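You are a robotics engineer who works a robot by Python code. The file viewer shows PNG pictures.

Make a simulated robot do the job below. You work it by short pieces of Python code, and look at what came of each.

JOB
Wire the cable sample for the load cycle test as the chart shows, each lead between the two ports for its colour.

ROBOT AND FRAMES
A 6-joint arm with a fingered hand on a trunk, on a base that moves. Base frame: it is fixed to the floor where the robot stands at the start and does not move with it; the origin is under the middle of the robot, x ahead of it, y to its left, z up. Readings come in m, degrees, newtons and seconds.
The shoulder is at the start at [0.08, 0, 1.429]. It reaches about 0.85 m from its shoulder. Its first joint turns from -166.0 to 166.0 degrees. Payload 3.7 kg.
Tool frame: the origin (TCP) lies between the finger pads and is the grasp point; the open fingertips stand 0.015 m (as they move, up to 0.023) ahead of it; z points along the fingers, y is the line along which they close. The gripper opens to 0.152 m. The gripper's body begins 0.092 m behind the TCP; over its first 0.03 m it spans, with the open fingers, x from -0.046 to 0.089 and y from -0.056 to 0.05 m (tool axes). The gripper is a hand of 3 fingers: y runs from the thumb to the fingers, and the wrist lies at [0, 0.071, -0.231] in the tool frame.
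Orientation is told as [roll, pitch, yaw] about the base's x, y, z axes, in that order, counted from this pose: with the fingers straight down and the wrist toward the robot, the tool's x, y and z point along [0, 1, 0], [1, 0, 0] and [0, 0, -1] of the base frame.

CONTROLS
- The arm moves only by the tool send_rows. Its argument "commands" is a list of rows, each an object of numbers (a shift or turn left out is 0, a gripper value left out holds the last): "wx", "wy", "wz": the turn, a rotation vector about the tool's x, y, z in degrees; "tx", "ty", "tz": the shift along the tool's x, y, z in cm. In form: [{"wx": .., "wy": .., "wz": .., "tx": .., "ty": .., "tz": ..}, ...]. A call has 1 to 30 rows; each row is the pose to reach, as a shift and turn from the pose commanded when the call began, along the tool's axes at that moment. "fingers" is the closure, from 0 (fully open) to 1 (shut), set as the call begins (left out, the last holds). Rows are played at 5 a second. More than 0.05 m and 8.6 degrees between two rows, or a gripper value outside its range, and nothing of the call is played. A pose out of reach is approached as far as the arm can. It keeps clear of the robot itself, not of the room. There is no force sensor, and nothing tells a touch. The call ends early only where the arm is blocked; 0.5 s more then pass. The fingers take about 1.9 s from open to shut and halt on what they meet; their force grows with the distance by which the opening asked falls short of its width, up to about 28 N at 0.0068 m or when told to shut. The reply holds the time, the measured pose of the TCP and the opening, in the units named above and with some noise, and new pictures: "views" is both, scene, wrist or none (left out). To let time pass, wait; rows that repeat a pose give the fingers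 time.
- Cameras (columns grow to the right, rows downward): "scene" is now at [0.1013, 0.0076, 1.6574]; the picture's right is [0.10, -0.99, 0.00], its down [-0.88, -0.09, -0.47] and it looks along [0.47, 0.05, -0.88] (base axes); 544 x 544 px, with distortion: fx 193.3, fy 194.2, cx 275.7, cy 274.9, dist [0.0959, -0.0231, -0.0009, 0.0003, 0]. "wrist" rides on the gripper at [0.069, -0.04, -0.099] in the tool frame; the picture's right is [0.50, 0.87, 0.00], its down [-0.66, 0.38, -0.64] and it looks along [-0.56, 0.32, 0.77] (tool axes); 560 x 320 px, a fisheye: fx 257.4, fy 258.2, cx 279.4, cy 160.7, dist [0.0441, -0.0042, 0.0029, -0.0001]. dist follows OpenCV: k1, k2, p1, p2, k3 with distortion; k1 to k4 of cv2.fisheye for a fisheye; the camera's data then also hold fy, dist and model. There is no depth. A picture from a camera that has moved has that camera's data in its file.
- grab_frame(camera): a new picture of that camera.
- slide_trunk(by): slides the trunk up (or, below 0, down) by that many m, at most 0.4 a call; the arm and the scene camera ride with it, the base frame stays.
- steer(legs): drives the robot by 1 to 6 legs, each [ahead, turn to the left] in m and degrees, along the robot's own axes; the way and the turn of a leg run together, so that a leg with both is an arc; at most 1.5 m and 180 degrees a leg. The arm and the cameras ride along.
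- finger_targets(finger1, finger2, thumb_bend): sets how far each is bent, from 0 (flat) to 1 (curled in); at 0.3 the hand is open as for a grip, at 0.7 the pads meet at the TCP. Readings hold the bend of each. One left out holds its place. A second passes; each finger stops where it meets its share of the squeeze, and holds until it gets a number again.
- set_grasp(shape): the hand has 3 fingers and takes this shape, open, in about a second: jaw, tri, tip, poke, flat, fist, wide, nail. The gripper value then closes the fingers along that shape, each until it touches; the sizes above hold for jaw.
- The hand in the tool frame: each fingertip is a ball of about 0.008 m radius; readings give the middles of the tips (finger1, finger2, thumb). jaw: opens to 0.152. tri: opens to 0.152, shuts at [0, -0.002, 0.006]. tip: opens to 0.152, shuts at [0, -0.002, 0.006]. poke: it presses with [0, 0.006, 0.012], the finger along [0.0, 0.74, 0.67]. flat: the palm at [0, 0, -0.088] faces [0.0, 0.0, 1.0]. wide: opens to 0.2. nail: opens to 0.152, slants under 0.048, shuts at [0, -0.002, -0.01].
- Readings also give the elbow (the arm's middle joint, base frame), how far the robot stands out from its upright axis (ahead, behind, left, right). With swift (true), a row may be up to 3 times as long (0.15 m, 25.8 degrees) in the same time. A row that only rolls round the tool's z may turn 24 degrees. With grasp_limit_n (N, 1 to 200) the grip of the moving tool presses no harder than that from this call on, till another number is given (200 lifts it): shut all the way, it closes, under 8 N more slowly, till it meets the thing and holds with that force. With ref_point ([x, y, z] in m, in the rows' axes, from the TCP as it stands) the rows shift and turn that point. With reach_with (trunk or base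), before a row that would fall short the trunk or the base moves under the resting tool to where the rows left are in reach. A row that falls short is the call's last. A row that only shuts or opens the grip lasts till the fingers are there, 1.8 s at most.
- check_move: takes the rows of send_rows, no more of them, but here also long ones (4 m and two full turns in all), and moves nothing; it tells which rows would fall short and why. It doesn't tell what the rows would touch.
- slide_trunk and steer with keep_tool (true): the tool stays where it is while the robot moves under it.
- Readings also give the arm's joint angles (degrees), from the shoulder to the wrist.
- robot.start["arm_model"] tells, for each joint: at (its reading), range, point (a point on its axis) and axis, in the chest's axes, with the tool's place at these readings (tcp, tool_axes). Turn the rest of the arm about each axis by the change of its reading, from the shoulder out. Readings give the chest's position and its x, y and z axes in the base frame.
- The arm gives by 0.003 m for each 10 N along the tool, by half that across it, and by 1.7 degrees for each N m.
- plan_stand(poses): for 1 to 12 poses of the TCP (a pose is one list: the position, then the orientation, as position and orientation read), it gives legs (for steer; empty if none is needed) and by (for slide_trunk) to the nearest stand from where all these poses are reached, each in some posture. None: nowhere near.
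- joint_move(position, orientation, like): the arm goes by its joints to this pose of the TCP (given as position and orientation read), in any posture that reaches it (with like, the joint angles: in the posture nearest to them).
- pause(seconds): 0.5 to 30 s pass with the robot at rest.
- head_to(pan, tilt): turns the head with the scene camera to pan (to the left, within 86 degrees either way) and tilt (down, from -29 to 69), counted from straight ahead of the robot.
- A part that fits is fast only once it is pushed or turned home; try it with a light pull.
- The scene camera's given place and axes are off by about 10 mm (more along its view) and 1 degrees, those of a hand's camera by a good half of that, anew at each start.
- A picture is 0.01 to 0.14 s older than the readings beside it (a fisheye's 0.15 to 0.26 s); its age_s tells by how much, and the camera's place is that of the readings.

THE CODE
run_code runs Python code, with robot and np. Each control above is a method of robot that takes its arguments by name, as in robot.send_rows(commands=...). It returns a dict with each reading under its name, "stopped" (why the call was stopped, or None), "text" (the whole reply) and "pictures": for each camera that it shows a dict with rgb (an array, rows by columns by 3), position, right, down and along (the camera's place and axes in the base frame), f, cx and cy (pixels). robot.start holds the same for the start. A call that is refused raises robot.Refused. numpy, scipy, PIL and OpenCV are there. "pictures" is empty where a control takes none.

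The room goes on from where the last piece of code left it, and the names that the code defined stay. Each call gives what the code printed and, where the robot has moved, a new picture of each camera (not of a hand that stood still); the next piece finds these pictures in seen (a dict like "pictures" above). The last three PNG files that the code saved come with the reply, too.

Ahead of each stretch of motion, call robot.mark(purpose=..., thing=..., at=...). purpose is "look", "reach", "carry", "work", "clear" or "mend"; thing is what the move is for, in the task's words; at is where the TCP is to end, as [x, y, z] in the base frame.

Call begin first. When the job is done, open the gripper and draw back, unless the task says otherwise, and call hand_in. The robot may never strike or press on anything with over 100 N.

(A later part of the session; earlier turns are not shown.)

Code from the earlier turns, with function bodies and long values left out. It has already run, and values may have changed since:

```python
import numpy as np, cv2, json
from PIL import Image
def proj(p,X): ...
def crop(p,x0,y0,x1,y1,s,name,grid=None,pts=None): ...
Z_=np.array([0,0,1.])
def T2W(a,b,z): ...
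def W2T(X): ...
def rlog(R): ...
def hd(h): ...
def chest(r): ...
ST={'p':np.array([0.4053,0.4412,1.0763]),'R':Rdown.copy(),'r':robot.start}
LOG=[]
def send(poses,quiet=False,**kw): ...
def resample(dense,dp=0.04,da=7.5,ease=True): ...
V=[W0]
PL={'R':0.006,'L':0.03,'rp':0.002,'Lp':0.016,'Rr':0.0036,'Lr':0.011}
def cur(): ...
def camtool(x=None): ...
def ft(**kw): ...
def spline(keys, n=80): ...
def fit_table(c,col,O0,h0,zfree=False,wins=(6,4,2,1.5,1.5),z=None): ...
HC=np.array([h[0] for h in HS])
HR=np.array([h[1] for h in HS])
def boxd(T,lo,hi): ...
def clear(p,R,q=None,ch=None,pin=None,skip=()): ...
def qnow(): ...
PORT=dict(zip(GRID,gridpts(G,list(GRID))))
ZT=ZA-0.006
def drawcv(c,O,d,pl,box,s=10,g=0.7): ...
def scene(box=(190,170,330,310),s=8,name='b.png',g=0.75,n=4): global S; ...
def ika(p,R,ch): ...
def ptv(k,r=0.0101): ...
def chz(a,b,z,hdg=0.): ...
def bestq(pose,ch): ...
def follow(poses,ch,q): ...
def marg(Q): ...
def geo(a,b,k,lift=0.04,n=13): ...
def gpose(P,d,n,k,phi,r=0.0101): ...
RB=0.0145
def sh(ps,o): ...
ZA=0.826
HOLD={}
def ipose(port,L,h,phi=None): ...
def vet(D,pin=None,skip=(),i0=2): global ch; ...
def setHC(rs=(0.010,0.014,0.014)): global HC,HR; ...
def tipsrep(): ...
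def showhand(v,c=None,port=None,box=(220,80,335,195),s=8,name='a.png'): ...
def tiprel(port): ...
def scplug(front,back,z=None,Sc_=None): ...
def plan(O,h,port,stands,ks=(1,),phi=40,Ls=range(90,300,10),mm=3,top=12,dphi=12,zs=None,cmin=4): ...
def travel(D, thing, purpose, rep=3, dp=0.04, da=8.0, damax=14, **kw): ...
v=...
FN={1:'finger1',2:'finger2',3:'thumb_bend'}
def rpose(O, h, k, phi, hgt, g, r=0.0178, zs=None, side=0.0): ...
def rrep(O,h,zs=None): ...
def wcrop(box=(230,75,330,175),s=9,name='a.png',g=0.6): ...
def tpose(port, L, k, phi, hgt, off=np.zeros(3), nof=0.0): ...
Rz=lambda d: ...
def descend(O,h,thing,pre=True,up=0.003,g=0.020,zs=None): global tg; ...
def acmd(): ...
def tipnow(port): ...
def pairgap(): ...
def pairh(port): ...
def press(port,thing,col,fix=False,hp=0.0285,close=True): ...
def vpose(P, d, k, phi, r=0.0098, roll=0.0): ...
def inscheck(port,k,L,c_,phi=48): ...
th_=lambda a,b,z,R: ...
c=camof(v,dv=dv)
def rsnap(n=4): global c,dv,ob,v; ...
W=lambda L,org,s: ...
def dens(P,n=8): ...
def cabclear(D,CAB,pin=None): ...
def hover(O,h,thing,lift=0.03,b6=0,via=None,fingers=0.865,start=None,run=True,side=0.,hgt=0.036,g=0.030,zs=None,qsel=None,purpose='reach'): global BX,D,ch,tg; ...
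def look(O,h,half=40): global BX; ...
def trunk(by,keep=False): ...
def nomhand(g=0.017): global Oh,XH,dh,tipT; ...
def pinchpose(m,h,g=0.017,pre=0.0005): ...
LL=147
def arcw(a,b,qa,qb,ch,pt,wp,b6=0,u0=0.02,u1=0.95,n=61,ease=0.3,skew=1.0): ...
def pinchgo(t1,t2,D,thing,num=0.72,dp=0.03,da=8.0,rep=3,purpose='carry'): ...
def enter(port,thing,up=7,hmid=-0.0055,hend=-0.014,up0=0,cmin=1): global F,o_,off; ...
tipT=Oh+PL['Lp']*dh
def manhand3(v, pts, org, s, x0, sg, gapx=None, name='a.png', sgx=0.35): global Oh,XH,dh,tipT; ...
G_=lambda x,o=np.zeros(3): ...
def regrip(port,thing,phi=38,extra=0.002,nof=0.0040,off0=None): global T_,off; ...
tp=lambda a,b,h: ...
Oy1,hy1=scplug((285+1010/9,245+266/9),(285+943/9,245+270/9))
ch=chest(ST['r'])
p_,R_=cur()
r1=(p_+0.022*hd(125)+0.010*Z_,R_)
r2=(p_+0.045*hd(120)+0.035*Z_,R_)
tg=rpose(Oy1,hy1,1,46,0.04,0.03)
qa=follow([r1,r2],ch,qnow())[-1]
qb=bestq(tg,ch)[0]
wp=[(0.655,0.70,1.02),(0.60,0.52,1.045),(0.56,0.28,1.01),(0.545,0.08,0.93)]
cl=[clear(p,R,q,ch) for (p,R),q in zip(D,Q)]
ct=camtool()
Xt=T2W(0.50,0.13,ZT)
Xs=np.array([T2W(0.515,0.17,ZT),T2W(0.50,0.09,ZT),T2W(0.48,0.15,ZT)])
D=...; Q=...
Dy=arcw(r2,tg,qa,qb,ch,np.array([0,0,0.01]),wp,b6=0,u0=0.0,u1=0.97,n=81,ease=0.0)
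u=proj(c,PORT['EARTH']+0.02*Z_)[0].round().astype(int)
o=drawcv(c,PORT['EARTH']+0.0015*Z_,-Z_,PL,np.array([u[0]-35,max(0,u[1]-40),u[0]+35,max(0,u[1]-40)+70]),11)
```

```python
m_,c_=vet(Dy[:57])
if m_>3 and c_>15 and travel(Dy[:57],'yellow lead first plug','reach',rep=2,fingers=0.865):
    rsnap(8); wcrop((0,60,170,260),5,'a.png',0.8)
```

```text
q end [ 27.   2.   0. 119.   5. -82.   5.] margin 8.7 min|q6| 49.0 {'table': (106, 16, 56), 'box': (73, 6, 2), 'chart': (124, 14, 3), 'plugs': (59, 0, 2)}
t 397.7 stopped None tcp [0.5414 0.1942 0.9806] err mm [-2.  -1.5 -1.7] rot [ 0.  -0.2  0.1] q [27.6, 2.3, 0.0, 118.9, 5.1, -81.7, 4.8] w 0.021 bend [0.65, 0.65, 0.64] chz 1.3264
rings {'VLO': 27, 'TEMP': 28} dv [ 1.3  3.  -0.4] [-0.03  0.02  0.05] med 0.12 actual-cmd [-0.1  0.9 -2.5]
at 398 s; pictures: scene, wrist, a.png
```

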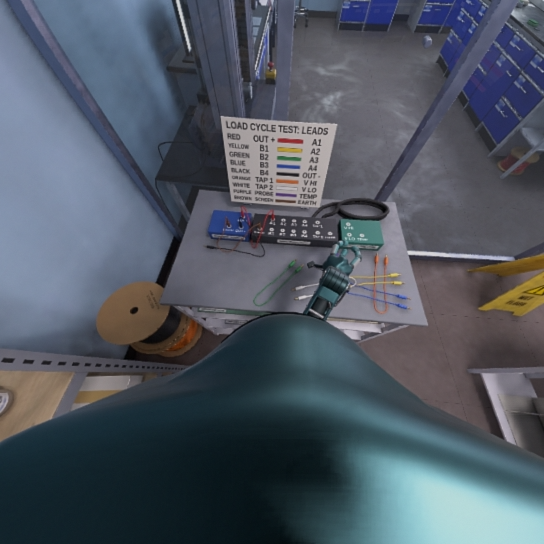

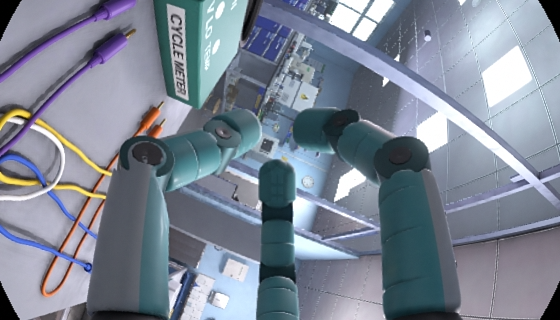

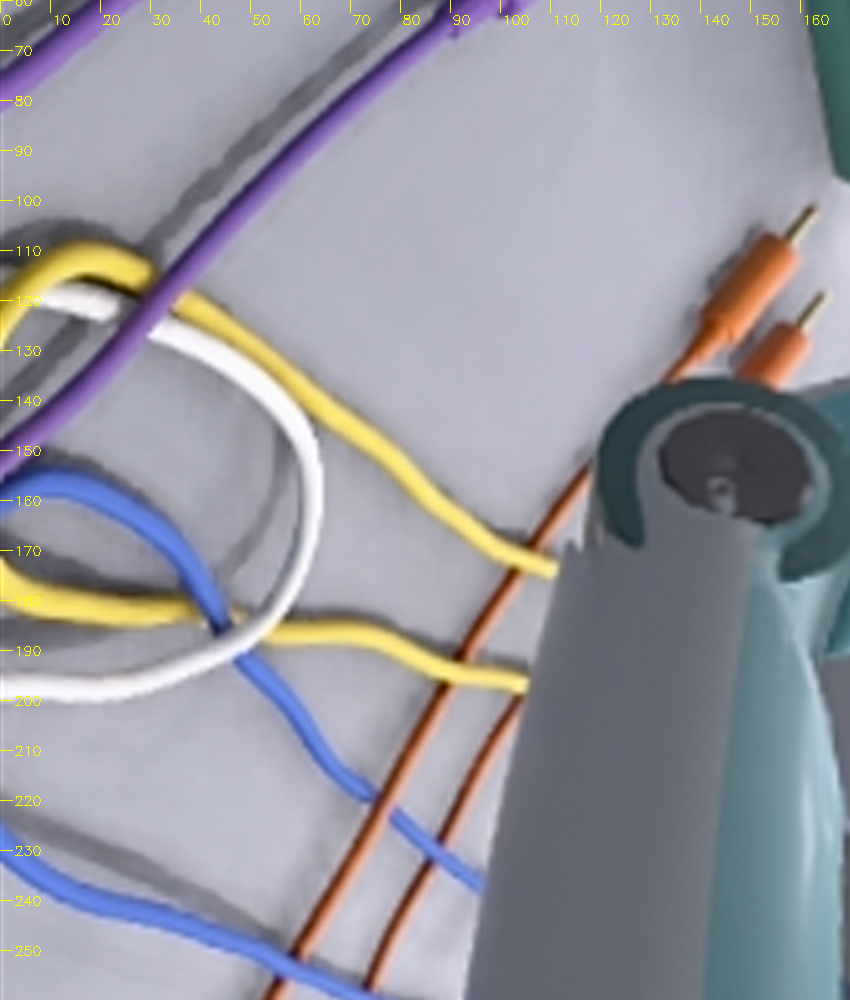

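```python
def insposes(port,k,L,phi=46,g=0.017):
    P=PORT[port]; return [gpose(P+(g+0.012)*Z_,-Z_,hd(L),k,phi,RB),gpose(P+(g+0.007)*Z_,-Z_,hd(L),k,phi-8,RB),tpose(port,L,k,38,0.048,nof=0.004),tpose(port,L,k,38,0.036,nof=0.004)]
def plugclear(port,k,L,filled):
    out={}
    for j,ps in enumerate(insposes(port,k,L)):
        setHC([(0.0085 if i==k else 0.012) if j<2 else 0.0185 for i in (1,2,3)]); T=W2T(ps[0]+HC@ps[1].T)
        for q in filled:
            if q!=port: out[q]=min(out.get(q,1),(boxd(T,W2T(PORT[q]),W2T(PORT[q])+[0,0,0.036])-0.006-HR).min())
    return out
for port in ('A2','A3','A4','TAP1','B1','B2','B4','TAP2','PROBE','VLO'):
    row=[]
    for L in range(130,290,10):
        o=plugclear(port,1,L,list(PORT)); q=min(o,key=o.get); row.append(f'{L}:{round(o[q]*1000)}{q}')
    print(port,' '.join(row))
for port in ('A2','B1'):
  for k in (1,2,3):
    for z in (1.24,1.325):
        print(port,k,z,[(L,(lambda r:None if r is None else r[0])(inscheck(port,k,L,chz(0.011,0.419,z)))) for L in range(130,290,10)])
```

```text
A2 130:-3B1 140:-15B1 150:-6B1 160:5B2 170:-5B2 180:-15B2 190:-7B2 200:3B2 210:-4B3 220:-15B3 230:-5B3 240:8B3 250:1A3 260:-6A3 270:-13A3 280:-8A3
A3 130:-3B2 140:-15B2 150:-6B2 160:5B3 170:-5B3 180:-15B3 190:-7B3 200:3B3 210:-4B4 220:-15B4 230:-5B4 240:8B4 250:1A4 260:-6A4 270:-13A4 280:-8A4
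A4 130:-3B3 140:-15B3 150:-6B3 160:5B4 170:-5B4 180:-15B4 190:-7B4 200:3B4 210:6TAP2 220:-6TAP2 230:-7TAP2 240:4TAP2 250:5TAP1 260:-5TAP1 270:-15TAP1 280:-7TAP1
TAP1 130:-6B4 140:-7B4 150:4B4 160:5TAP2 170:-5TAP2 180:-15TAP2 190:-7TAP2 200:3TAP2 210:1PROBE 220:-10PROBE 230:-7PROBE 240:6PROBE 250:15VHI 260:16TAP2 270:17TAP2 280:18TAP2
B1 130:18SCREEN 140:15SCREEN 150:13SCREEN 160:12SCREEN 170:10B2 180:8B2 190:7B2 200:8B2 210:10B2 220:12B2 230:15B2 240:8B4 250:1B2 260:-6B2 270:-13B2 280:-8B2
B2 130:15B1 140:12B1 150:10B1 160:8B1 170:7B1 180:8B1 190:7B3 200:8B3 210:10B3 220:12B3 230:15B3 240:9B3 250:1B3 260:-6B3 270:-13B3 280:-8B3
B4 130:15B3 140:12B3 150:10B3 160:8B3 170:7B3 180:8B3 190:10B3 200:13B3 210:17TAP2 220:18TAP2 230:19PROBE 240:14PROBE 250:5TAP2 260:-5TAP2 270:-15TAP2 280:-7TAP2
TAP2 130:21B4 140:19B4 150:17B4 160:16B4 170:14PROBE 180:13PROBE 190:12PROBE 200:12PROBE 210:13PROBE 220:15PROBE 230:14VLO 240:7VLO 250:3PROBE 260:-6PROBE 270:-15PROBE 280:-8PROBE
PROBE 130:18TAP2 140:15TAP2 150:13TAP2 160:12TAP2 170:12TAP2 180:13TAP2 190:14TAP2 200:17TAP2 210:21TAP2 220:25TAP2 230:14TEMP 240:7TEMP 250:12VLO 260:0VLO 270:-8VLO 280:-2VLO
VLO 130:29VHI 140:25TEMP 150:21TEMP 160:17TEMP 170:14TEMP 180:13TEMP 190:12TEMP 200:12TEMP 210:13TEMP 220:15TEMP 230:18TEMP 240:12TEMP 250:3TEMP 260:-6TEMP 270:-15TEMP 280:-8TEMP
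A2 1 1.24 [(130, None), (140, None), (150, 27), (160, 33), (170, 40), (180, 47), (190, 54), (200, 48), (210, 34), (220, 15), (230, 3), (240, 2), (250, 14), (260, None), (270, None), (280, None)]
A2 1 1.325 [(130, None), (140, None), (150, None), (160, 32), (170, 49), (180, 58), (190, 63), (200, 57), (210, 37), (220, -1), (230, 17), (240, 14), (250, None), (260, None), (270, None), (280, None)]
A2 2 1.24 [(130, 3), (140, 7), (150, 29), (160, 44), (170, 56), (180, 50), (190, 43), (200, 36), (210, 29), (220, None), (230, None), (240, None), (250, None), (260, None), (270, None), (280, None)]
A2 2 1.325 [(130, 17), (140, 4), (150, 24), (160, 51), (170, 64), (180, 60), (190, 52), (200, 40), (210, None), (220, None), (230, None), (240, None), (250, None), (260, None), (270, None), (280, None)]
A2 3 1.24 [(130, None), (140, None), (150, 10), (160, 8), (170, 5), (180, 4), (190, 5), (200, 7), (210, 9), (220, 13), (230, None), (240, None), (250, None), (260, None), (270, None), (280, None)]
A2 3 1.325 [(130, None), (140, None), (150, None), (160, None), (170, 18), (180, 21), (190, 21), (200, None), (210, None), (220, None), (230, None), (240, None), (250, None), (260, None), (270, None), (280, None)]
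B1 1 1.24 [(130, None), (140, 10), (150, 16), (160, 23), (170, 31), (180, 38), (190, 44), (200, 44), (210, 39), (220, 25), (230, 7), (240, -6), (250, -3), (260, 10), (270, 23), (280, None)]
B1 1 1.325 [(130, None), (140, None), (150, 23), (160, 30), (170, 39), (180, 48), (190, 56), (200, 57), (210, 43), (220, 19), (230, 5), (240, 7), (250, 11), (260, 25), (270, None), (280, None)]
B1 2 1.24 [(130, -7), (140, 3), (150, 20), (160, 35), (170, 44), (180, 45), (190, 40), (200, 33), (210, 25), (220, 18), (230, 11), (240, None), (250, None), (260, None), (270, None), (280, None)]
B1 2 1.325 [(130, 5), (140, 9), (150, 10), (160, 38), (170, 55), (180, 58), (190, 50), (200, 41), (210, 33), (220, 25), (230, None), (240, None), (250, None), (260, None), (270, None), (280, None)]
B1 3 1.24 [(130, 3), (140, -2), (150, -5), (160, -7), (170, -9), (180, -10), (190, -10), (200, -9), (210, -8), (220, -6), (230, -3), (240, 1), (250, 6), (260, 14), (270, None), (280, None)]
B1 3 1.325 [(130, 18), (140, 13), (150, 9), (160, 7), (170, 5), (180, 4), (190, 4), (200, 5), (210, 6), (220, 8), (230, 12), (240, 16), (250, 20), (260, None), (270, None), (280, None)]
at 398 s; pictures: none, as the robot has not moved
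```

```python
tp=lambda a,b,h:T2W(a,b,ZA)-0.018*hd(h)
Op2,hp2,inf=fit_table(c,'purple',tp(0.625,0.148,-8),-8); print(W2T(Op2),hp2,inf['n'],inf['rms'])
Op1,hp1,inf=fit_table(c,'purple',tp(0.642,0.177,-8),-8); print(W2T(Op1),hp1,inf['n'],inf['rms'])
o=drawcv(c,Op2,hd(hp2),PL,np.array([60,0,170,80]),9); Image.fromarray(o).save('a.png')
sts=[(0.011,0.419,z) for z in (1.26,1.326)]
print('TEMP'); r_=plan(Op2,hp2,'TEMP',sts,ks=(1,2,3),phi=46,dphi=3,Ls=range(90,300,15),top=24)
print('PROBE'); r_=plan(Op1,hp1,'PROBE',sts,ks=(1,2,3),phi=46,dphi=3,Ls=range(90,300,15),top=24)
```

```text
[0.6072 0.1516 0.826 ] -11.1927130347145 53 0.2163286736343346
[0.6257 0.18   0.826 ] -14.970402763286616 23 0.16734210230726546
TEMP
(137, (0.011, 0.419, 1.326), 2, 105, 'm', 17, 'box', 29, 'chart', 122, 'plugs', 228, [25, 21, 0, 80, -29, -74, -59], [17, 44, 0, 42, -63, -25, -155])
(147, (0.011, 0.419, 1.26), 3, 120, 'm', 19, 'box', 29, 'chart', 105, 'plugs', 243, [37, 12, 0, 92, 55, -32, 126], [22, 62, 0, 35, -6, -90, 38])
(152, (0.011, 0.419, 1.26), 1, 210, 'm', 8, 'box', 29, 'chart', 203, 'plugs', 295, [40, 30, 0, 78, 41, -104, 30], [44, 53, 0, 36, 67, -41, 150])
(157, (0.011, 0.419, 1.326), 3, 135, 'm', 23, 'box', 29, 'chart', 127, 'plugs', 256, [37, 12, 0, 77, 79, -27, 99], [25, 56, 0, 34, -3, -82, 20])
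(157, (0.011, 0.419, 1.26), 3, 135, 'm', 15, 'box', 29, 'chart', 127, 'plugs', 256, [37, 12, 0, 92, 55, -32, 126], [25, 56, 0, 49, -3, -96, 20])
(162, (0.011, 0.419, 1.326), 1, 195, 'm', 9, 'box', 29, 'chart', 198, 'plugs', 295, [40, 29, 0, 65, 39, -94, 21], [40, 42, 0, 46, 56, -23, 163])
(167, (0.011, 0.419, 1.326), 3, 150, 'm', 23, 'box', 29, 'chart', 154, 'plugs', 280, [37, 12, 0, 77, 79, -27, 99], [29, 53, 0, 40, 0, -84, 1])
(167, (0.011, 0.419, 1.26), 3, 150, 'm', 12, 'box', 29, 'chart', 154, 'plugs', 280, [37, 12, 0, 92, 55, -32, 126], [29, 54, 0, 53, 0, -98, 1])
(167, (0.011, 0.419, 1.326), 1, 150, 'm', 4, 'box', 29, 'chart', 171, 'plugs', 275, [40, 29, 0, 65, 39, -94, 21], [21, 36, 0, 56, -67, -47, -66])
(177, (0.011, 0.419, 1.326), 3, 165, 'm', 21, 'box', 29, 'chart', 181, 'plugs', 304, [37, 12, 0, 77, 79, -27, 99], [32, 55, 0, 36, 3, -82, -17])
(177, (0.011, 0.419, 1.26), 3, 165, 'm', 10, 'box', 29, 'chart', 181, 'plugs', 304, [37, 12, 0, 92, 55, -32, 126], [32, 55, 0, 50, 3, -97, -17])
(177, (0.011, 0.419, 1.326), 1, 165, 'm', 7, 'box', 29, 'chart', 181, 'plugs', 295, [40, 29, 0, 65, 39, -94, 21], [28, 33, 0, 63, -47, -30, -88])
PROBE
(130, (0.011, 0.419, 1.26), 2, 90, 'm', 20, 'box', 10, 'chart', 72, 'plugs', 96, [19, 24, 0, 89, -32, -89, -57], [-2, 50, 0, 43, -70, -59, -146])
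(140, (0.011, 0.419, 1.326), 1, 225, 'm', 20, 'box', 10, 'chart', 118, 'plugs', 245, [35, 27, 0, 69, 39, -89, 29], [36, 42, 0, 45, 72, -47, 143])
(140, (0.011, 0.419, 1.326), 2, 105, 'm', 19, 'box', 10, 'chart', 77, 'plugs', 136, [19, 22, 0, 77, -33, -78, -50], [1, 37, 0, 55, -65, -42, -153])
(140, (0.011, 0.419, 1.26), 3, 105, 'm', 16, 'box', 10, 'chart', 59, 'plugs', 107, [30, 11, 0, 93, 38, -25, 143], [6, 60, 0, 40, -8, -97, 68])
(140, (0.011, 0.419, 1.26), 1, 225, 'm', 11, 'box', 10, 'chart', 118, 'plugs', 245, [35, 28, 0, 81, 39, -100, 37], [36, 41, 0, 61, 60, -53, 161])
(149, (0.011, 0.419, 1.326), 3, 120, 'm', 21, 'box', 10, 'chart', 84, 'plugs', 110, [30, 11, 0, 78, 71, -16, 109], [8, 49, 0, 49, -7, -92, 52])
(149, (0.011, 0.419, 1.26), 3, 120, 'm', 9, 'box', 10, 'chart', 84, 'plugs', 110, [30, 11, 0, 93, 38, -25, 143], [8, 51, 0, 60, -7, -105, 50])
(159, (0.011, 0.419, 1.326), 3, 135, 'm', 17, 'box', 10, 'chart', 98, 'plugs', 131, [30, 11, 0, 78, 71, -16, 109], [11, 42, 0, 62, -5, -97, 33])
(159, (0.011, 0.419, 1.26), 3, 135, 'm', 6, 'box', 10, 'chart', 98, 'plugs', 131, [30, 11, 0, 93, 38, -25, 143], [11, 45, 0, 70, -5, -108, 32])
(170, (0.011, 0.419, 1.326), 3, 150, 'm', 15, 'box', 10, 'chart', 104, 'plugs', 162, [30, 11, 0, 78, 71, -16, 109], [14, 39, 0, 68, -2, -99, 15])
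(170, (0.011, 0.419, 1.26), 3, 150, 'm', 4, 'box', 10, 'chart', 104, 'plugs', 162, [30, 11, 0, 93, 38, -25, 143], [14, 43, 0, 76, -3, -110, 14])
(180, (0.011, 0.419, 1.326), 3, 165, 'm', 14, 'box', 10, 'chart', 112, 'plugs', 197, [30, 11, 0, 78, 71, -16, 109], [19, 38, 0, 70, 1, -99, -4])
(180, (0.011, 0.419, 1.326), 1, 165, 'm', 6, 'box', 10, 'chart', 112, 'plugs', 212, [35, 27, 0, 69, 39, -89, 29], [11, 23, 0, 79, -56, -47, -81])
at 398 s; pictures: a.png
```

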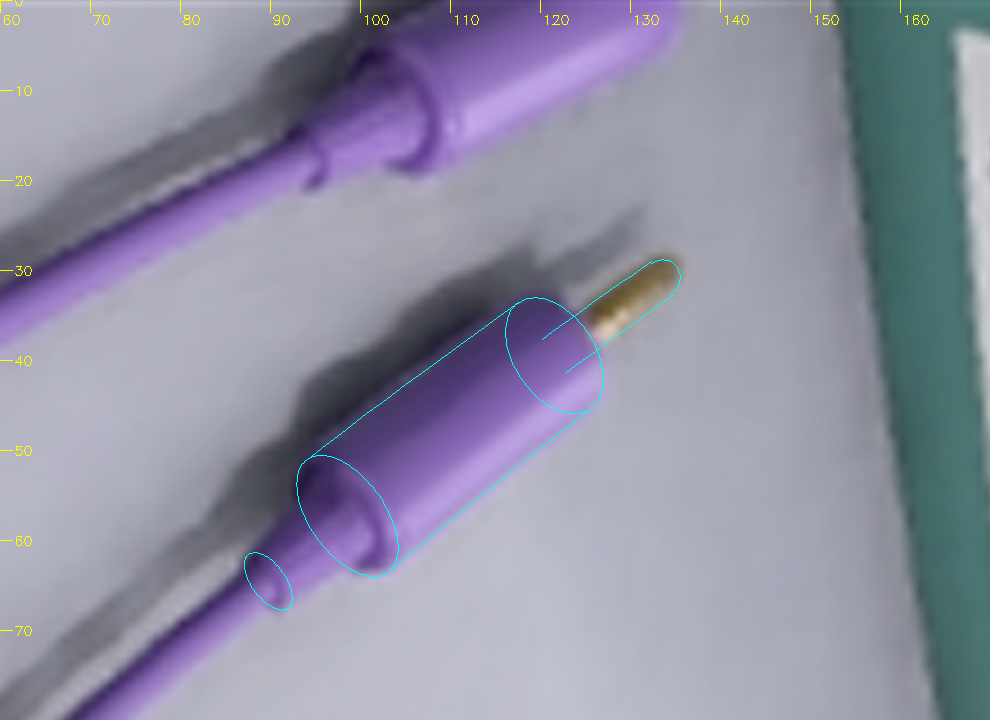

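```python
K_=2; PHI=46; O,h=Op2.copy(),hp2; DV0=np.r_[T2W(0.0005,0.002,0)-T2W(0,0,0),0,0,0]
t_=rpose(O,h,2,46,0.012,0.017); setHC((0.018,0.0085,0.018)); T=W2T(t_[0]+HC@t_[1].T); print(np.c_[T,T[:,2]-ZT-HR][18:].round(3))
ok=hover(O,h,'purple lead first plug',lift=-0.02,b6=0,via=(np.zeros(3),-0.02*hd(h)-0.05*Z_),hgt=0.034,g=0.028,run=False); print(np.array([W2T(p) for p,R in D[::10]]).round(3))
```

```text
[[0.514 0.17  0.925 0.053]
 [0.463 0.183 0.859 0.017]
 [0.487 0.193 0.972 0.104]
 [0.472 0.241 1.033 0.153]]
q end [ 25.  20.   0.  86. -28. -78. -62.] margin 28 min|q6| 78.0 max dq 1.7 {'table': (22, 12, 60), 'box': (44, 8, 60), 'chart': (245, 8, 60), 'plugs': (289, 19, 0)}
q end [ 25.  20.   0.  86. -28. -78. -62.] margin 27.7 min|q6| 78.0 {'table': (22, 12, 60), 'box': (44, 8, 60), 'chart': (245, 8, 60), 'plugs': (289, 19, 2)}
[[0.543 0.196 0.982]
 [0.546 0.192 0.97 ]
 [0.549 0.185 0.954]
 [0.554 0.177 0.935]
 [0.561 0.169 0.914]
 [0.571 0.162 0.89 ]
 [0.582 0.157 0.864]]
at 398 s; pictures: none, as the robot has not moved
```

```python
if travel(D,'purple lead first plug','reach',fingers=0.865):
    look(O,h); O2,h2,inf=fit_table(c,'purple',O,h,zfree=True); print(W2T(O2),h2,inf['n'],inf['rms'],inf['sd']); Image.fromarray(drawcv(c,O2,hd(h2),PL,np.array(BX),11)).save('a.png')
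```

```text
t 400.8 stopped None tcp [0.5812 0.1565 0.8624] err mm [-0.8 -0.1 -1.9] rot [ 0.1  0.  -0.1] q [25.5, 19.9, 0.0, 85.9, -28.3, -78.5, -61.9] w 0.021 bend [0.65, 0.65, 0.64] chz 1.3264
no ports
(np.int64(236), np.int64(52), np.int64(316), np.int64(132))
[0.6068 0.1516 0.8255] -12.743244975917001 38 0.10943805646713416 [0.0009 0.0002 0.0003 0.0003]
at 401 s; pictures: scene, wrist, b.png, a.png
```

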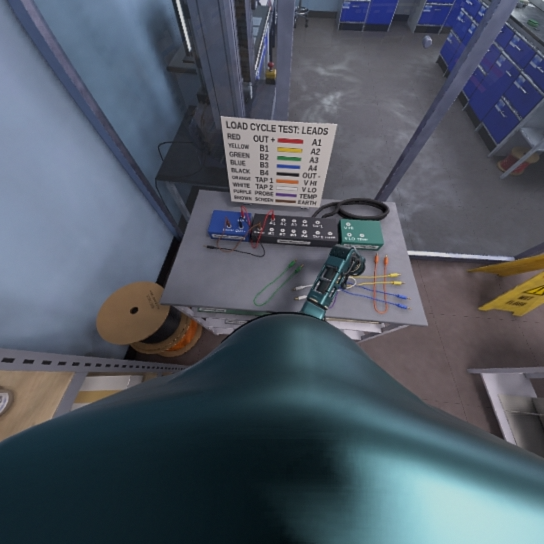

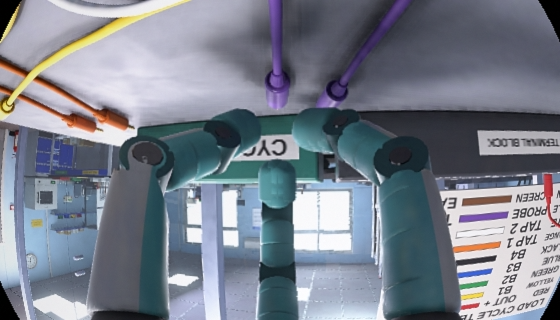

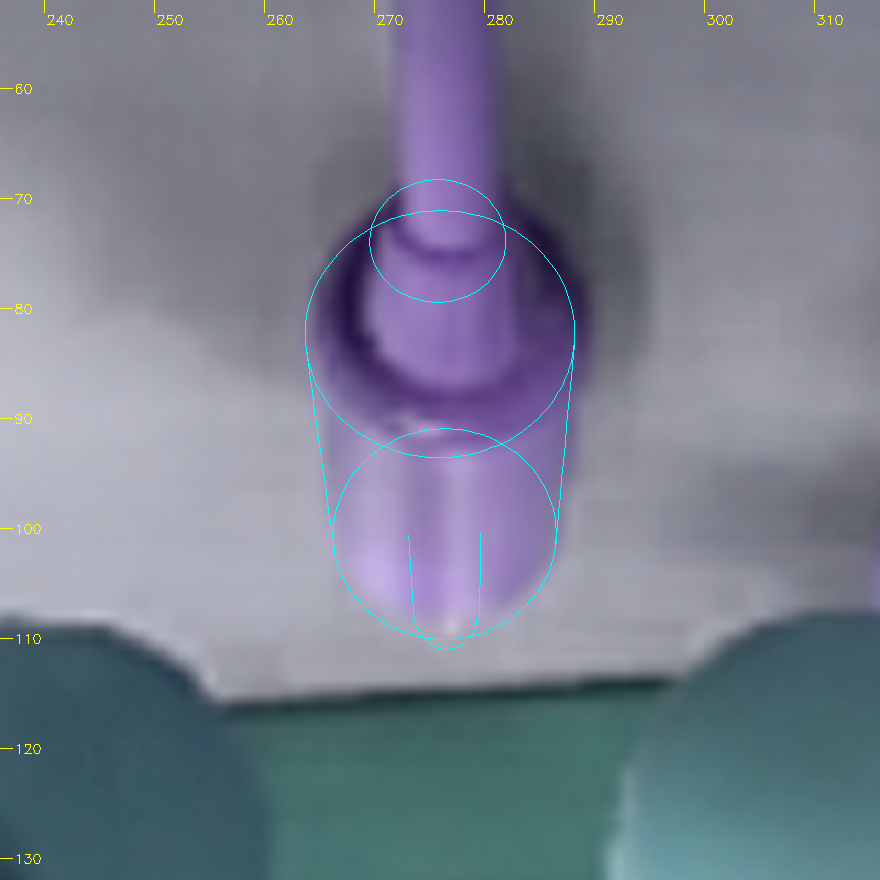

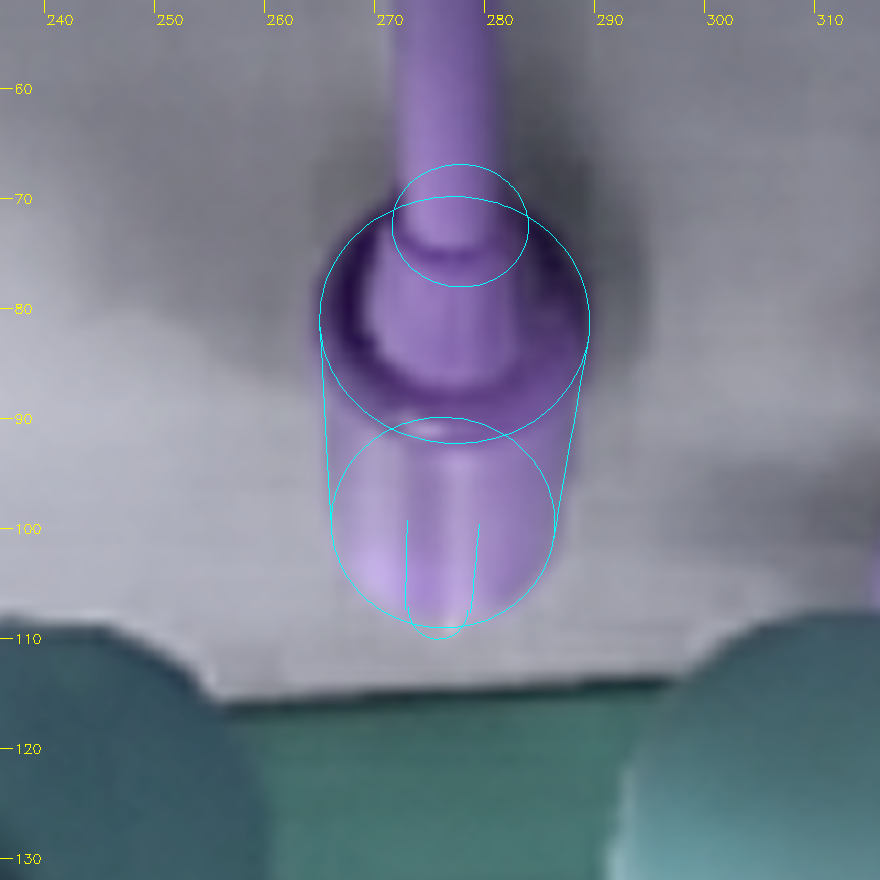

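```python
O,h=O2.copy(),h2+0.7
descend(O,h,'purple lead first plug',pre=False,g=0.0185,up=0.0025)
O2,h2,inf=fit_table(c,'purple',O,h,zfree=True,wins=(2,1.5,1.5)); print(W2T(O2),h2,inf['n'],inf['rms'],inf['sd']); m=rrep(O2,h2); Image.fromarray(drawcv(c,O2,hd(h2),PL,np.array([235,85,325,175]),10)).save('b.png')
```

```text
q end [ 25.  21.   0.  79. -30. -74. -58.] margin 36.6 min|q6| 74.0 {'table': (1, 12, 77), 'box': (33, 8, 60), 'chart': (238, 8, 67), 'plugs': (328, 4, 36)}
t 402.1 stopped None tcp [0.5896 0.1515 0.8436] err mm [-2.1 -2.4  0. ] rot [ 0.1 -0.1  0.3] q [25.3, 21.3, 0.0, 79.3, -29.2, -74.3, -58.6] w 0.021 bend [0.65, 0.65, 0.64] chz 1.3264
tips [[16.0, 8.6, 5.7], [-15.7, 9.1, 5.3], [0.0, -18.3, 6.1]] gap 31.3
no ports
reading centres (g,side,height over plug base) [[18.3, 14.7, 12.7], [-1.5, -0.7, 32.2], [17.5, -16.6, 12.7]] pair mid [17.9 -0.9 12.7]
[0.6073 0.1518 0.8234] -12.260001090235415 19 0.06505563579695986 [0.0014 0.0004 0.0004 0.0006]
reading centres (g,side,height over plug base) [[18.8, 14.3, 14.8], [-1.0, -1.0, 34.3], [18.0, -17.0, 14.7]] pair mid [18.4 -1.3 14.8]
at 402 s; pictures: scene, wrist, a.png, b.png
```

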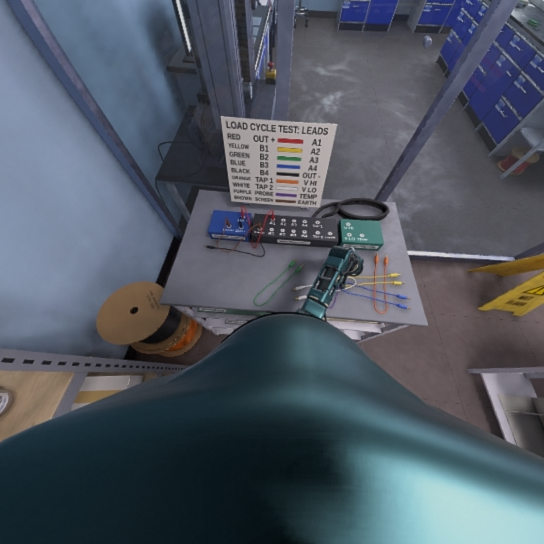

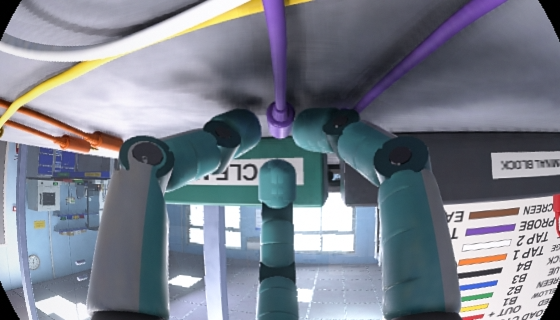

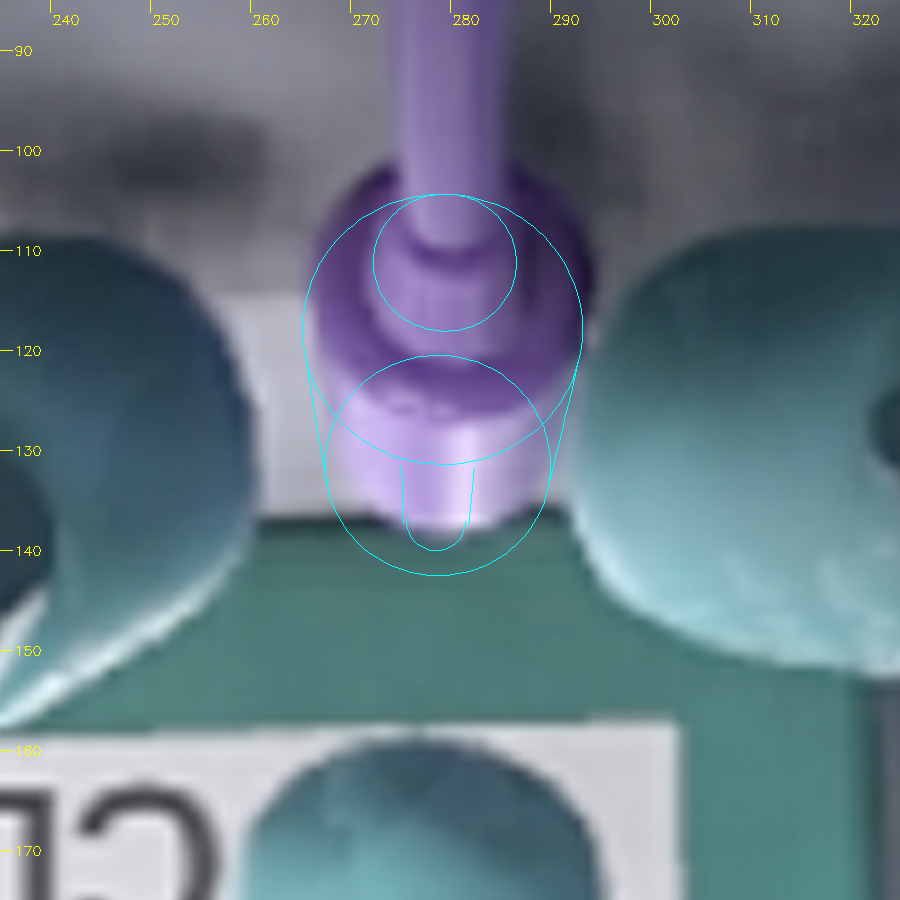

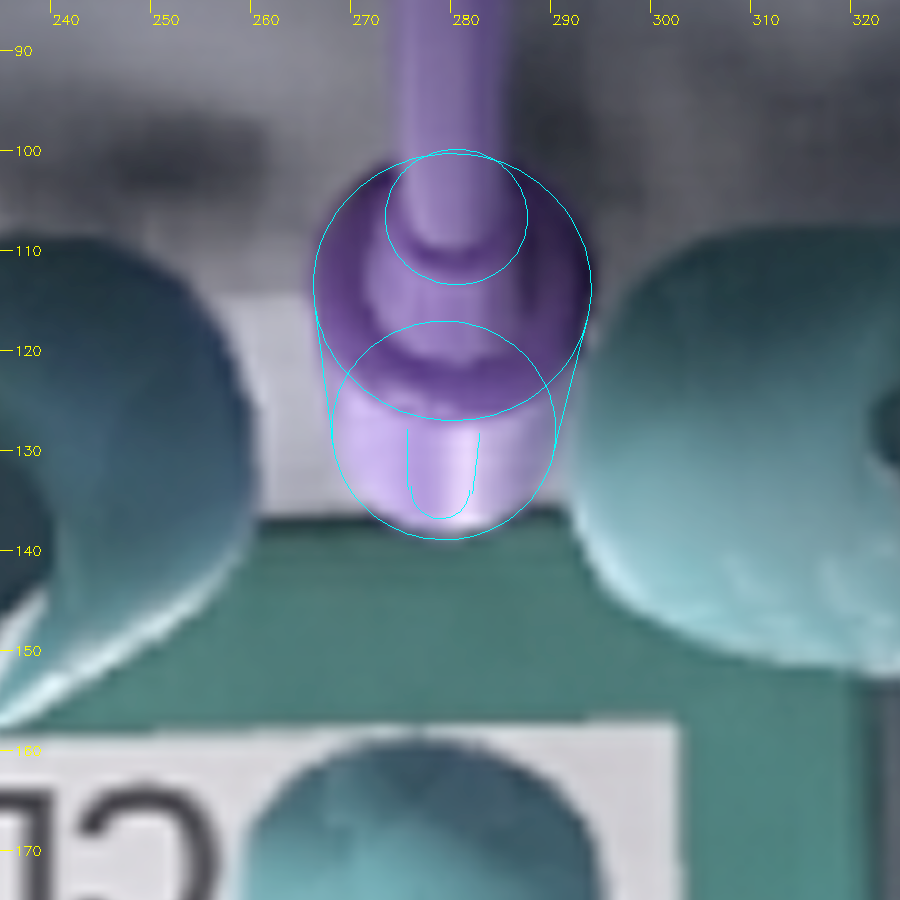

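```python
def plancarry(t2,port,L,wp,b6=0,skew=1.,u0=0.08,u1=0.94,hh=0.012,qsel=None,aoff=None,verbose=True):
    global ch,D,LL
    LL=L; ch=chest(ST['r']); b=sh(ipose(port,L,hh),np.zeros(3) if aoff is None else aoff); qa=follow([t2],ch,qnow())[0]
    Qg=follow(geo(t2,b,K_,0.03),ch,qa); qb=Qg[-1] if qsel is None else [q for q in ika(*b,ch) if qsel(q)][0]
    setHC([0.0085 if j==K_ else 0.012 for j in (1,2,3)]); D=arcw(t2,b,qa,qb,ch,ptv(K_,RB),wp,b6=b6,skew=skew,u0=u0,u1=u1)
    if verbose: print(np.array([W2T(p+R@tipT) for p,R in D[::6]]).round(3).tolist())
    return vet(D,pin=tipT)
def pinchgo(t1,t2,D,thing,num=0.72,dp=0.03,da=8.0,rep=3,purpose='carry',third=0.70):
    global vp
    robot.mark(purpose='reach',thing=thing,at=t2[0].tolist())
    send([t1,t2,t2]); ft(**{FN[j]:(num if j!=K_ else third) for j in (1,2,3)}); tipsrep(); HOLD.update(k=K_,phi=PHI); rsnap(2); vp=v
    if not 0.0185<pairgap()<0.0245: print('gap not as with a barrel'); wcrop((235,85,325,175),10); return False
    ok=travel(D,thing,purpose,dp=dp,da=da,rep=rep); tipsrep(); rsnap(4); return ok
def two(vs,box=(255,92,300,150),s=14,name='b.png'):
    Image.fromarray((255*np.clip(np.hstack([crop(w,*box,s,None,5) for w in vs])/220.,0,1)**0.7).astype(np.uint8)).save(name)
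O,h=O2,h2; nomhand(0.018); t1,t2=pinchpose(m,h,g=0.018); port='TEMP'
m_,c_=plancarry(t2,port,105,[(0.594,0.151,0.868),(0.622,0.128,0.918),(0.672,0.096,0.938)],u0=0.1)
if m_>5 and c_>=3 and pinchgo(t1,t2,D,'purple lead first plug'):
    showhand(v,c,port,box=(235,85,325,175),s=10); tiprel(port); two([vp,v])
```

```text
[[0.628, 0.148, 0.822], [0.627, 0.146, 0.843], [0.628, 0.149, 0.86], [0.632, 0.15, 0.874], [0.638, 0.148, 0.885], [0.645, 0.141, 0.894], [0.653, 0.13, 0.9], [0.662, 0.116, 0.905], [0.674, 0.101, 0.904], [0.687, 0.089, 0.897], [0.702, 0.083, 0.885]]
q end [  17.   43.    0.   45.  -54.  -27. -163.] margin 1.3 min|q6| 27.0 {'table': (7, 0, 2), 'box': (10, 24, 60), 'chart': (122, 18, 60), 'plugs': (247, 21, 60)}
at 402 s; pictures: none, as the robot has not moved
```

```python
def inscheck2(port,k,L,c_,q0=None,phi=46,g=0.017):
    ps=[gpose(PORT[port]+(g+0.03)*Z_,-Z_,hd(L),k,phi+3,RB)]+insposes(port,k,L,phi,g); out=[]
    for q in ika(*ps[0],c_):
        Q=follow(ps,c_,q)
        if Q is not None and marg(Q)>0: out.append((round(marg(Q)),Q[1].round().astype(int).tolist(),int(Q[2][6]),int(np.abs(Q[:,5]).min())))
    return out
for L in (85,90,95,100,105,120,135,150): print(L,inscheck2('TEMP',2,L,ch))
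```

```text
85 []
90 []
95 []
100 []
105 [(19, [17, 46, 0, 36, 114, 23, 30], 12, 23)]
120 [(26, [23, 37, 0, 53, -5, -18, 145], 140, 17)]
135 [(52, [29, 34, 0, 58, 44, -28, 92], 102, 27), (16, [29, 34, 0, 58, -136, 28, -88], -77, 27)]
150 [(46, [35, 37, 0, 53, 65, -44, 68], 77, 43), (4, [35, 37, 0, 53, -115, 44, -112], -102, 43)]
at 402 s; pictures: none, as the robot has not moved
```

```python
def pathang(D): return sum(np.degrees(np.linalg.norm(rlog(D[i+1][1]@D[i][1].T))) for i in range(len(D)-1))
for L in (135,150,165):
    m_,c_=plancarry(t2,port,L,[(0.594,0.151,0.870),(0.622,0.128,0.922),(0.672,0.096,0.940)],u0=0.1,qsel=lambda q:q[5]<0 and q[6]>0,verbose=(L==150)); print(L,pathang(D))
print(follow(D,ch,qnow())[::6].round())
```

```text
q end [ 29.  33.   0.  64.  38. -31.  99.] margin 37.4 min|q6| 31.0 {'table': (7, 0, 2), 'box': (10, 24, 60), 'chart': (162, 19, 43), 'plugs': (254, 19, 34)}
135 210.02264088191384
[[0.628, 0.148, 0.822], [0.627, 0.147, 0.843], [0.627, 0.139, 0.868], [0.628, 0.128, 0.891], [0.63, 0.113, 0.908], [0.634, 0.099, 0.917], [0.641, 0.087, 0.92], [0.653, 0.082, 0.917], [0.669, 0.081, 0.911], [0.686, 0.085, 0.899], [0.702, 0.083, 0.885]]
q end [ 35.  35.   0.  60.  60. -46.  74.] margin 37.3 min|q6| 46.0 {'table': (7, 0, 2), 'box': (10, 24, 60), 'chart': (176, 16, 60), 'plugs': (275, 19, 34)}
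150 199.3879618502063
q end [ 41.  43.   0.  44.  71. -62.  56.] margin 30.6 min|q6| 62.0 {'table': (7, 0, 2), 'box': (10, 24, 60), 'chart': (186, 16, 60), 'plugs': (296, 19, 34)}
165 187.8339952698031
[[ 25.  21.   0.  79. -30. -74. -57.]
 [ 25.  21.   0.  83. -29. -78. -60.]
 [ 29.  20.   0.  88. -18. -80. -52.]
 [ 32.  19.   0.  90.  -6. -83. -40.]
 [ 35.  20.   0.  90.   6. -84. -23.]
 [ 37.  21.   0.  88.  19. -84.  -3.]
 [ 37.  24.   0.  85.  31. -82.  18.]
 [ 38.  28.   0.  79.  42. -78.  37.]
 [ 39.  33.   0.  71.  53. -73.  52.]
 [ 41.  38.   0.  58.  64. -66.  60.]
 [ 41.  43.   0.  44.  71. -62.  56.]]
at 402 s; pictures: none, as the robot has not moved
```

```python
m_,c_=plancarry(t2,port,150,[(0.594,0.151,0.870),(0.622,0.128,0.920),(0.672,0.096,0.938)],u0=0.1,qsel=lambda q:q[5]<0 and q[6]>0,verbose=False)
if m_>5 and c_>=3 and pinchgo(t1,t2,D,'purple lead first plug',da=10.5):
    showhand(v,c,port,box=(235,85,325,175),s=10); tiprel(port); two([vp,v])
```

```text
q end [ 35.  35.   0.  60.  60. -46.  74.] margin 37.3 min|q6| 46.0 {'table': (7, 0, 2), 'box': (10, 24, 60), 'chart': (176, 16, 60), 'plugs': (274, 19, 35)}
t 402.8 stopped None tcp [0.5907 0.1536 0.8409] err mm [-1.6 -1.6  0.4] rot [ 0.1 -0.1  0.2] q [25.0, 21.4, 0.0, 78.6, -29.4, -73.8, -58.1] w 0.021 bend [0.65, 0.65, 0.64] chz 1.3264
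t 404.0 stopped None tcp [0.5902 0.1523 0.8418] err mm [-2.1 -2.9  1.3] rot [ 0.1 -0.   0.2] q [25.0, 21.3, 0.0, 78.8, -29.4, -73.9, -58.1] w 0.0065 bend [0.67, 0.7, 0.7] chz 1.3244
tips r,z [(0.0123, 0.0083), (0.0082, 0.0064), (0.0132, 0.0078)]
tips [[10.9, 5.6, 8.3], [-7.0, 4.2, 6.4], [0.3, -13.2, 7.8]] gap 21.6
no ports
t 409.1 stopped None tcp [0.6845 0.0909 0.9196] err mm [-1.6 -1.  -1.5] rot [ 0. -0.  0.] q [35.6, 35.6, 0.0, 58.8, 60.6, -46.3, 73.6] w 0.0055 bend [0.67, 0.7, 0.7] chz 1.3244
tips [[10.1, 6.2, 7.5], [-7.0, 4.2, 6.4], [-0.6, -11.0, 7.5]] gap 20.3
rings {'B4': 36, 'TAP2': 36, 'PROBE': 15, 'VLO': 8, 'A4': 36, 'TAP1': 36, 'VHI': 36} dv [1.3 0.8 0.6] [ 0.13 -0.09 -0.01] med 0.08 actual-cmd [ 0.9  0.1 -1. ]
tip rel port [ 1.   0.2 11. ] tilt deg [0.  0.1]
at 413 s; pictures: scene, wrist, a.png, b.png
```

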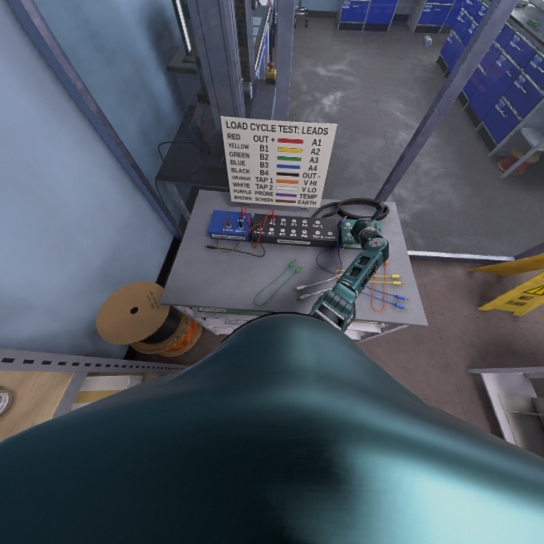

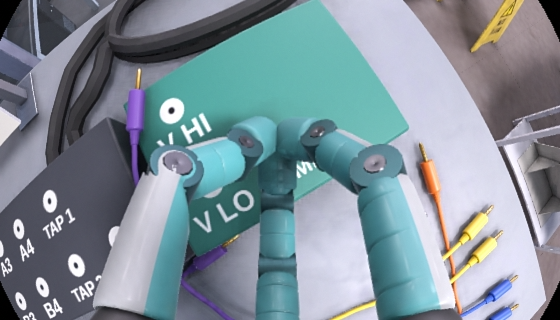

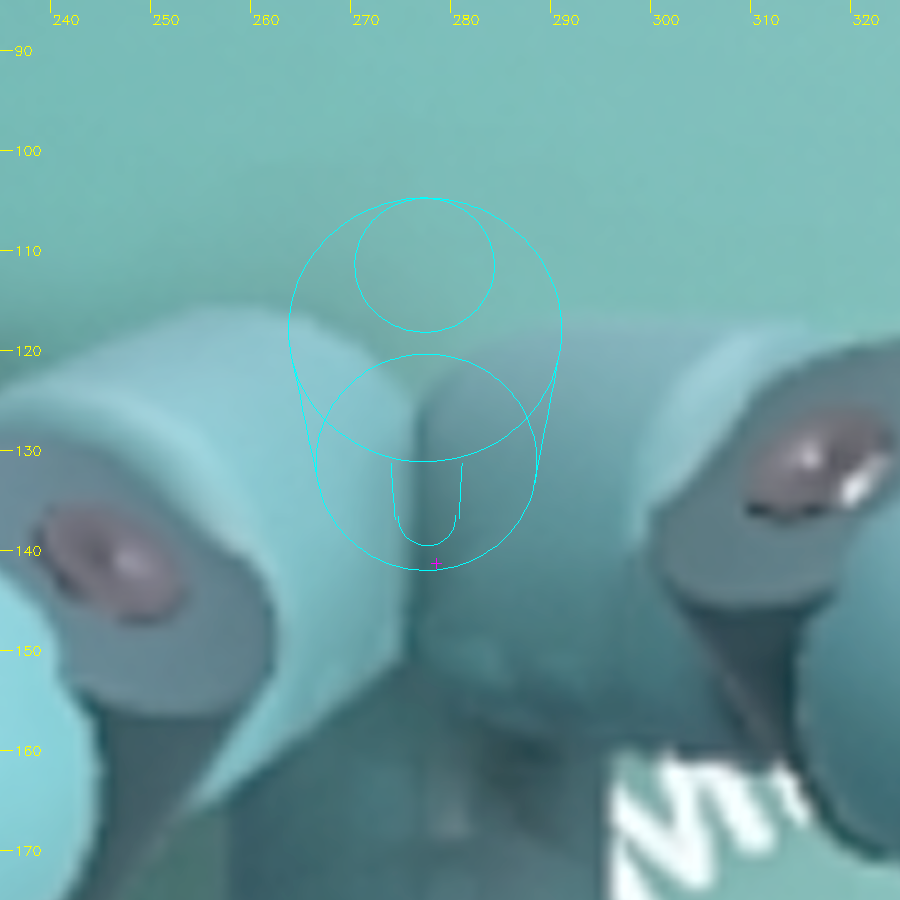

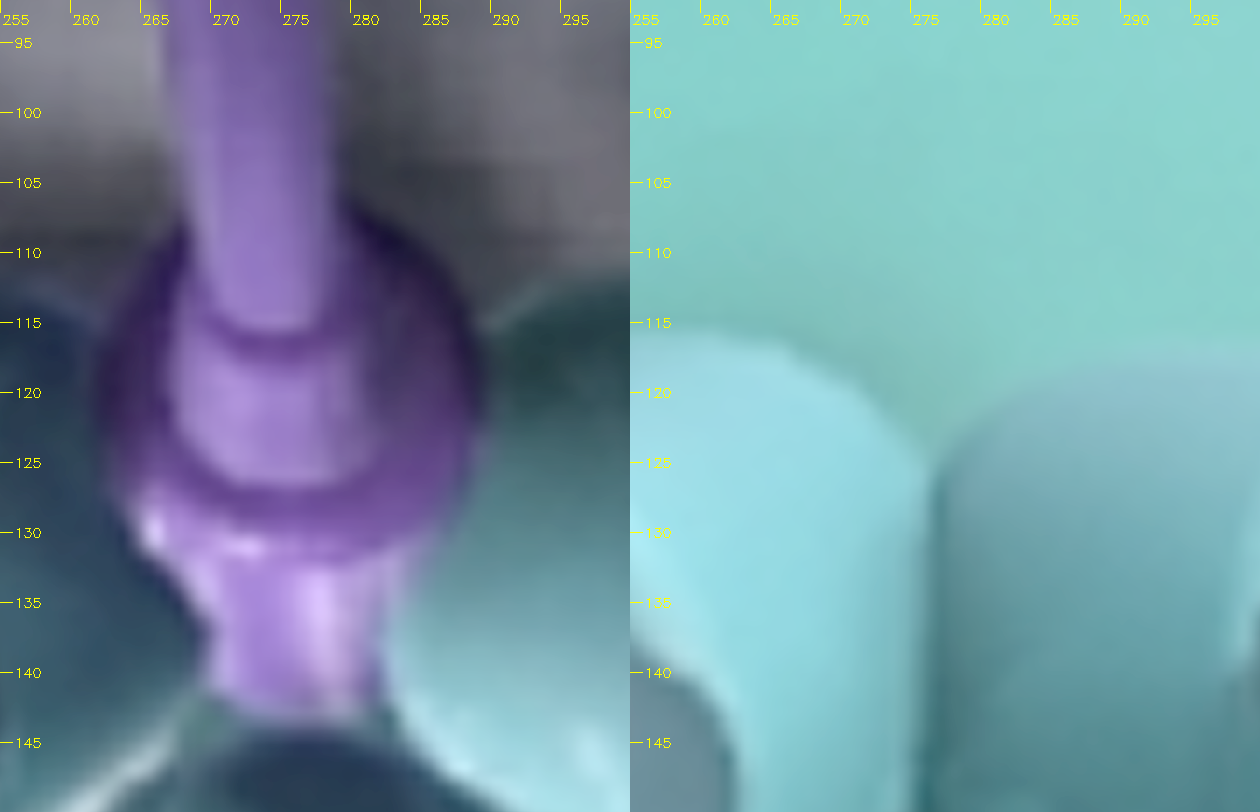

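```python
print([(w['r']['time'],w['nf']) for w in V[-22:]])
rsnap(8); wcrop((90,50,270,320),4,'a.png',0.8); scene((290,205,420,325),8,'b.png',n=10,g=0.8)
print(np.array([[e['time'],*np.hypot(*np.array(e['fingertips'])[:,:2].T)*1000] for e in LOG[-4:]]).round(1))
```

```text
[(345.6, (11, 5)), (345.6, (13, 6)), (349.5, (13, 4)), (355.7, (11, 1)), (359.0, (11, 1)), (366.9, (5, 4)), (369.4, (3, 3)), (371.3, (3, 3)), (372.7, (6, 4)), (373.6, (5, 4)), (375.1, (4, 4)), (378.4, (4, 4)), (383.4, (5, 4)), (386.1, (9, 3)), (387.8, (4, 4)), (388.7, (4, 4)), (390.2, (8, 5)), (397.7, (13, 6)), (400.8, (11, 1)), (402.1, (11, 4)), (404.0, (2, 2)), (409.1, (9, 3))]
rings {'B4': 36, 'TAP2': 36, 'PROBE': 15, 'VLO': 8, 'A4': 36, 'TAP1': 36, 'VHI': 36} dv [1.3 0.8 0.6] [ 0.13 -0.09 -0.01] med 0.08 actual-cmd [ 0.9  0.1 -1. ]
[[402.1  18.2  18.1  18.3]
 [402.8  18.2  18.1  18.3]
 [404.   12.3   8.2  13.2]
 [409.1  11.9   8.2  11. ]]
at 413 s; pictures: a.png, b.png
```

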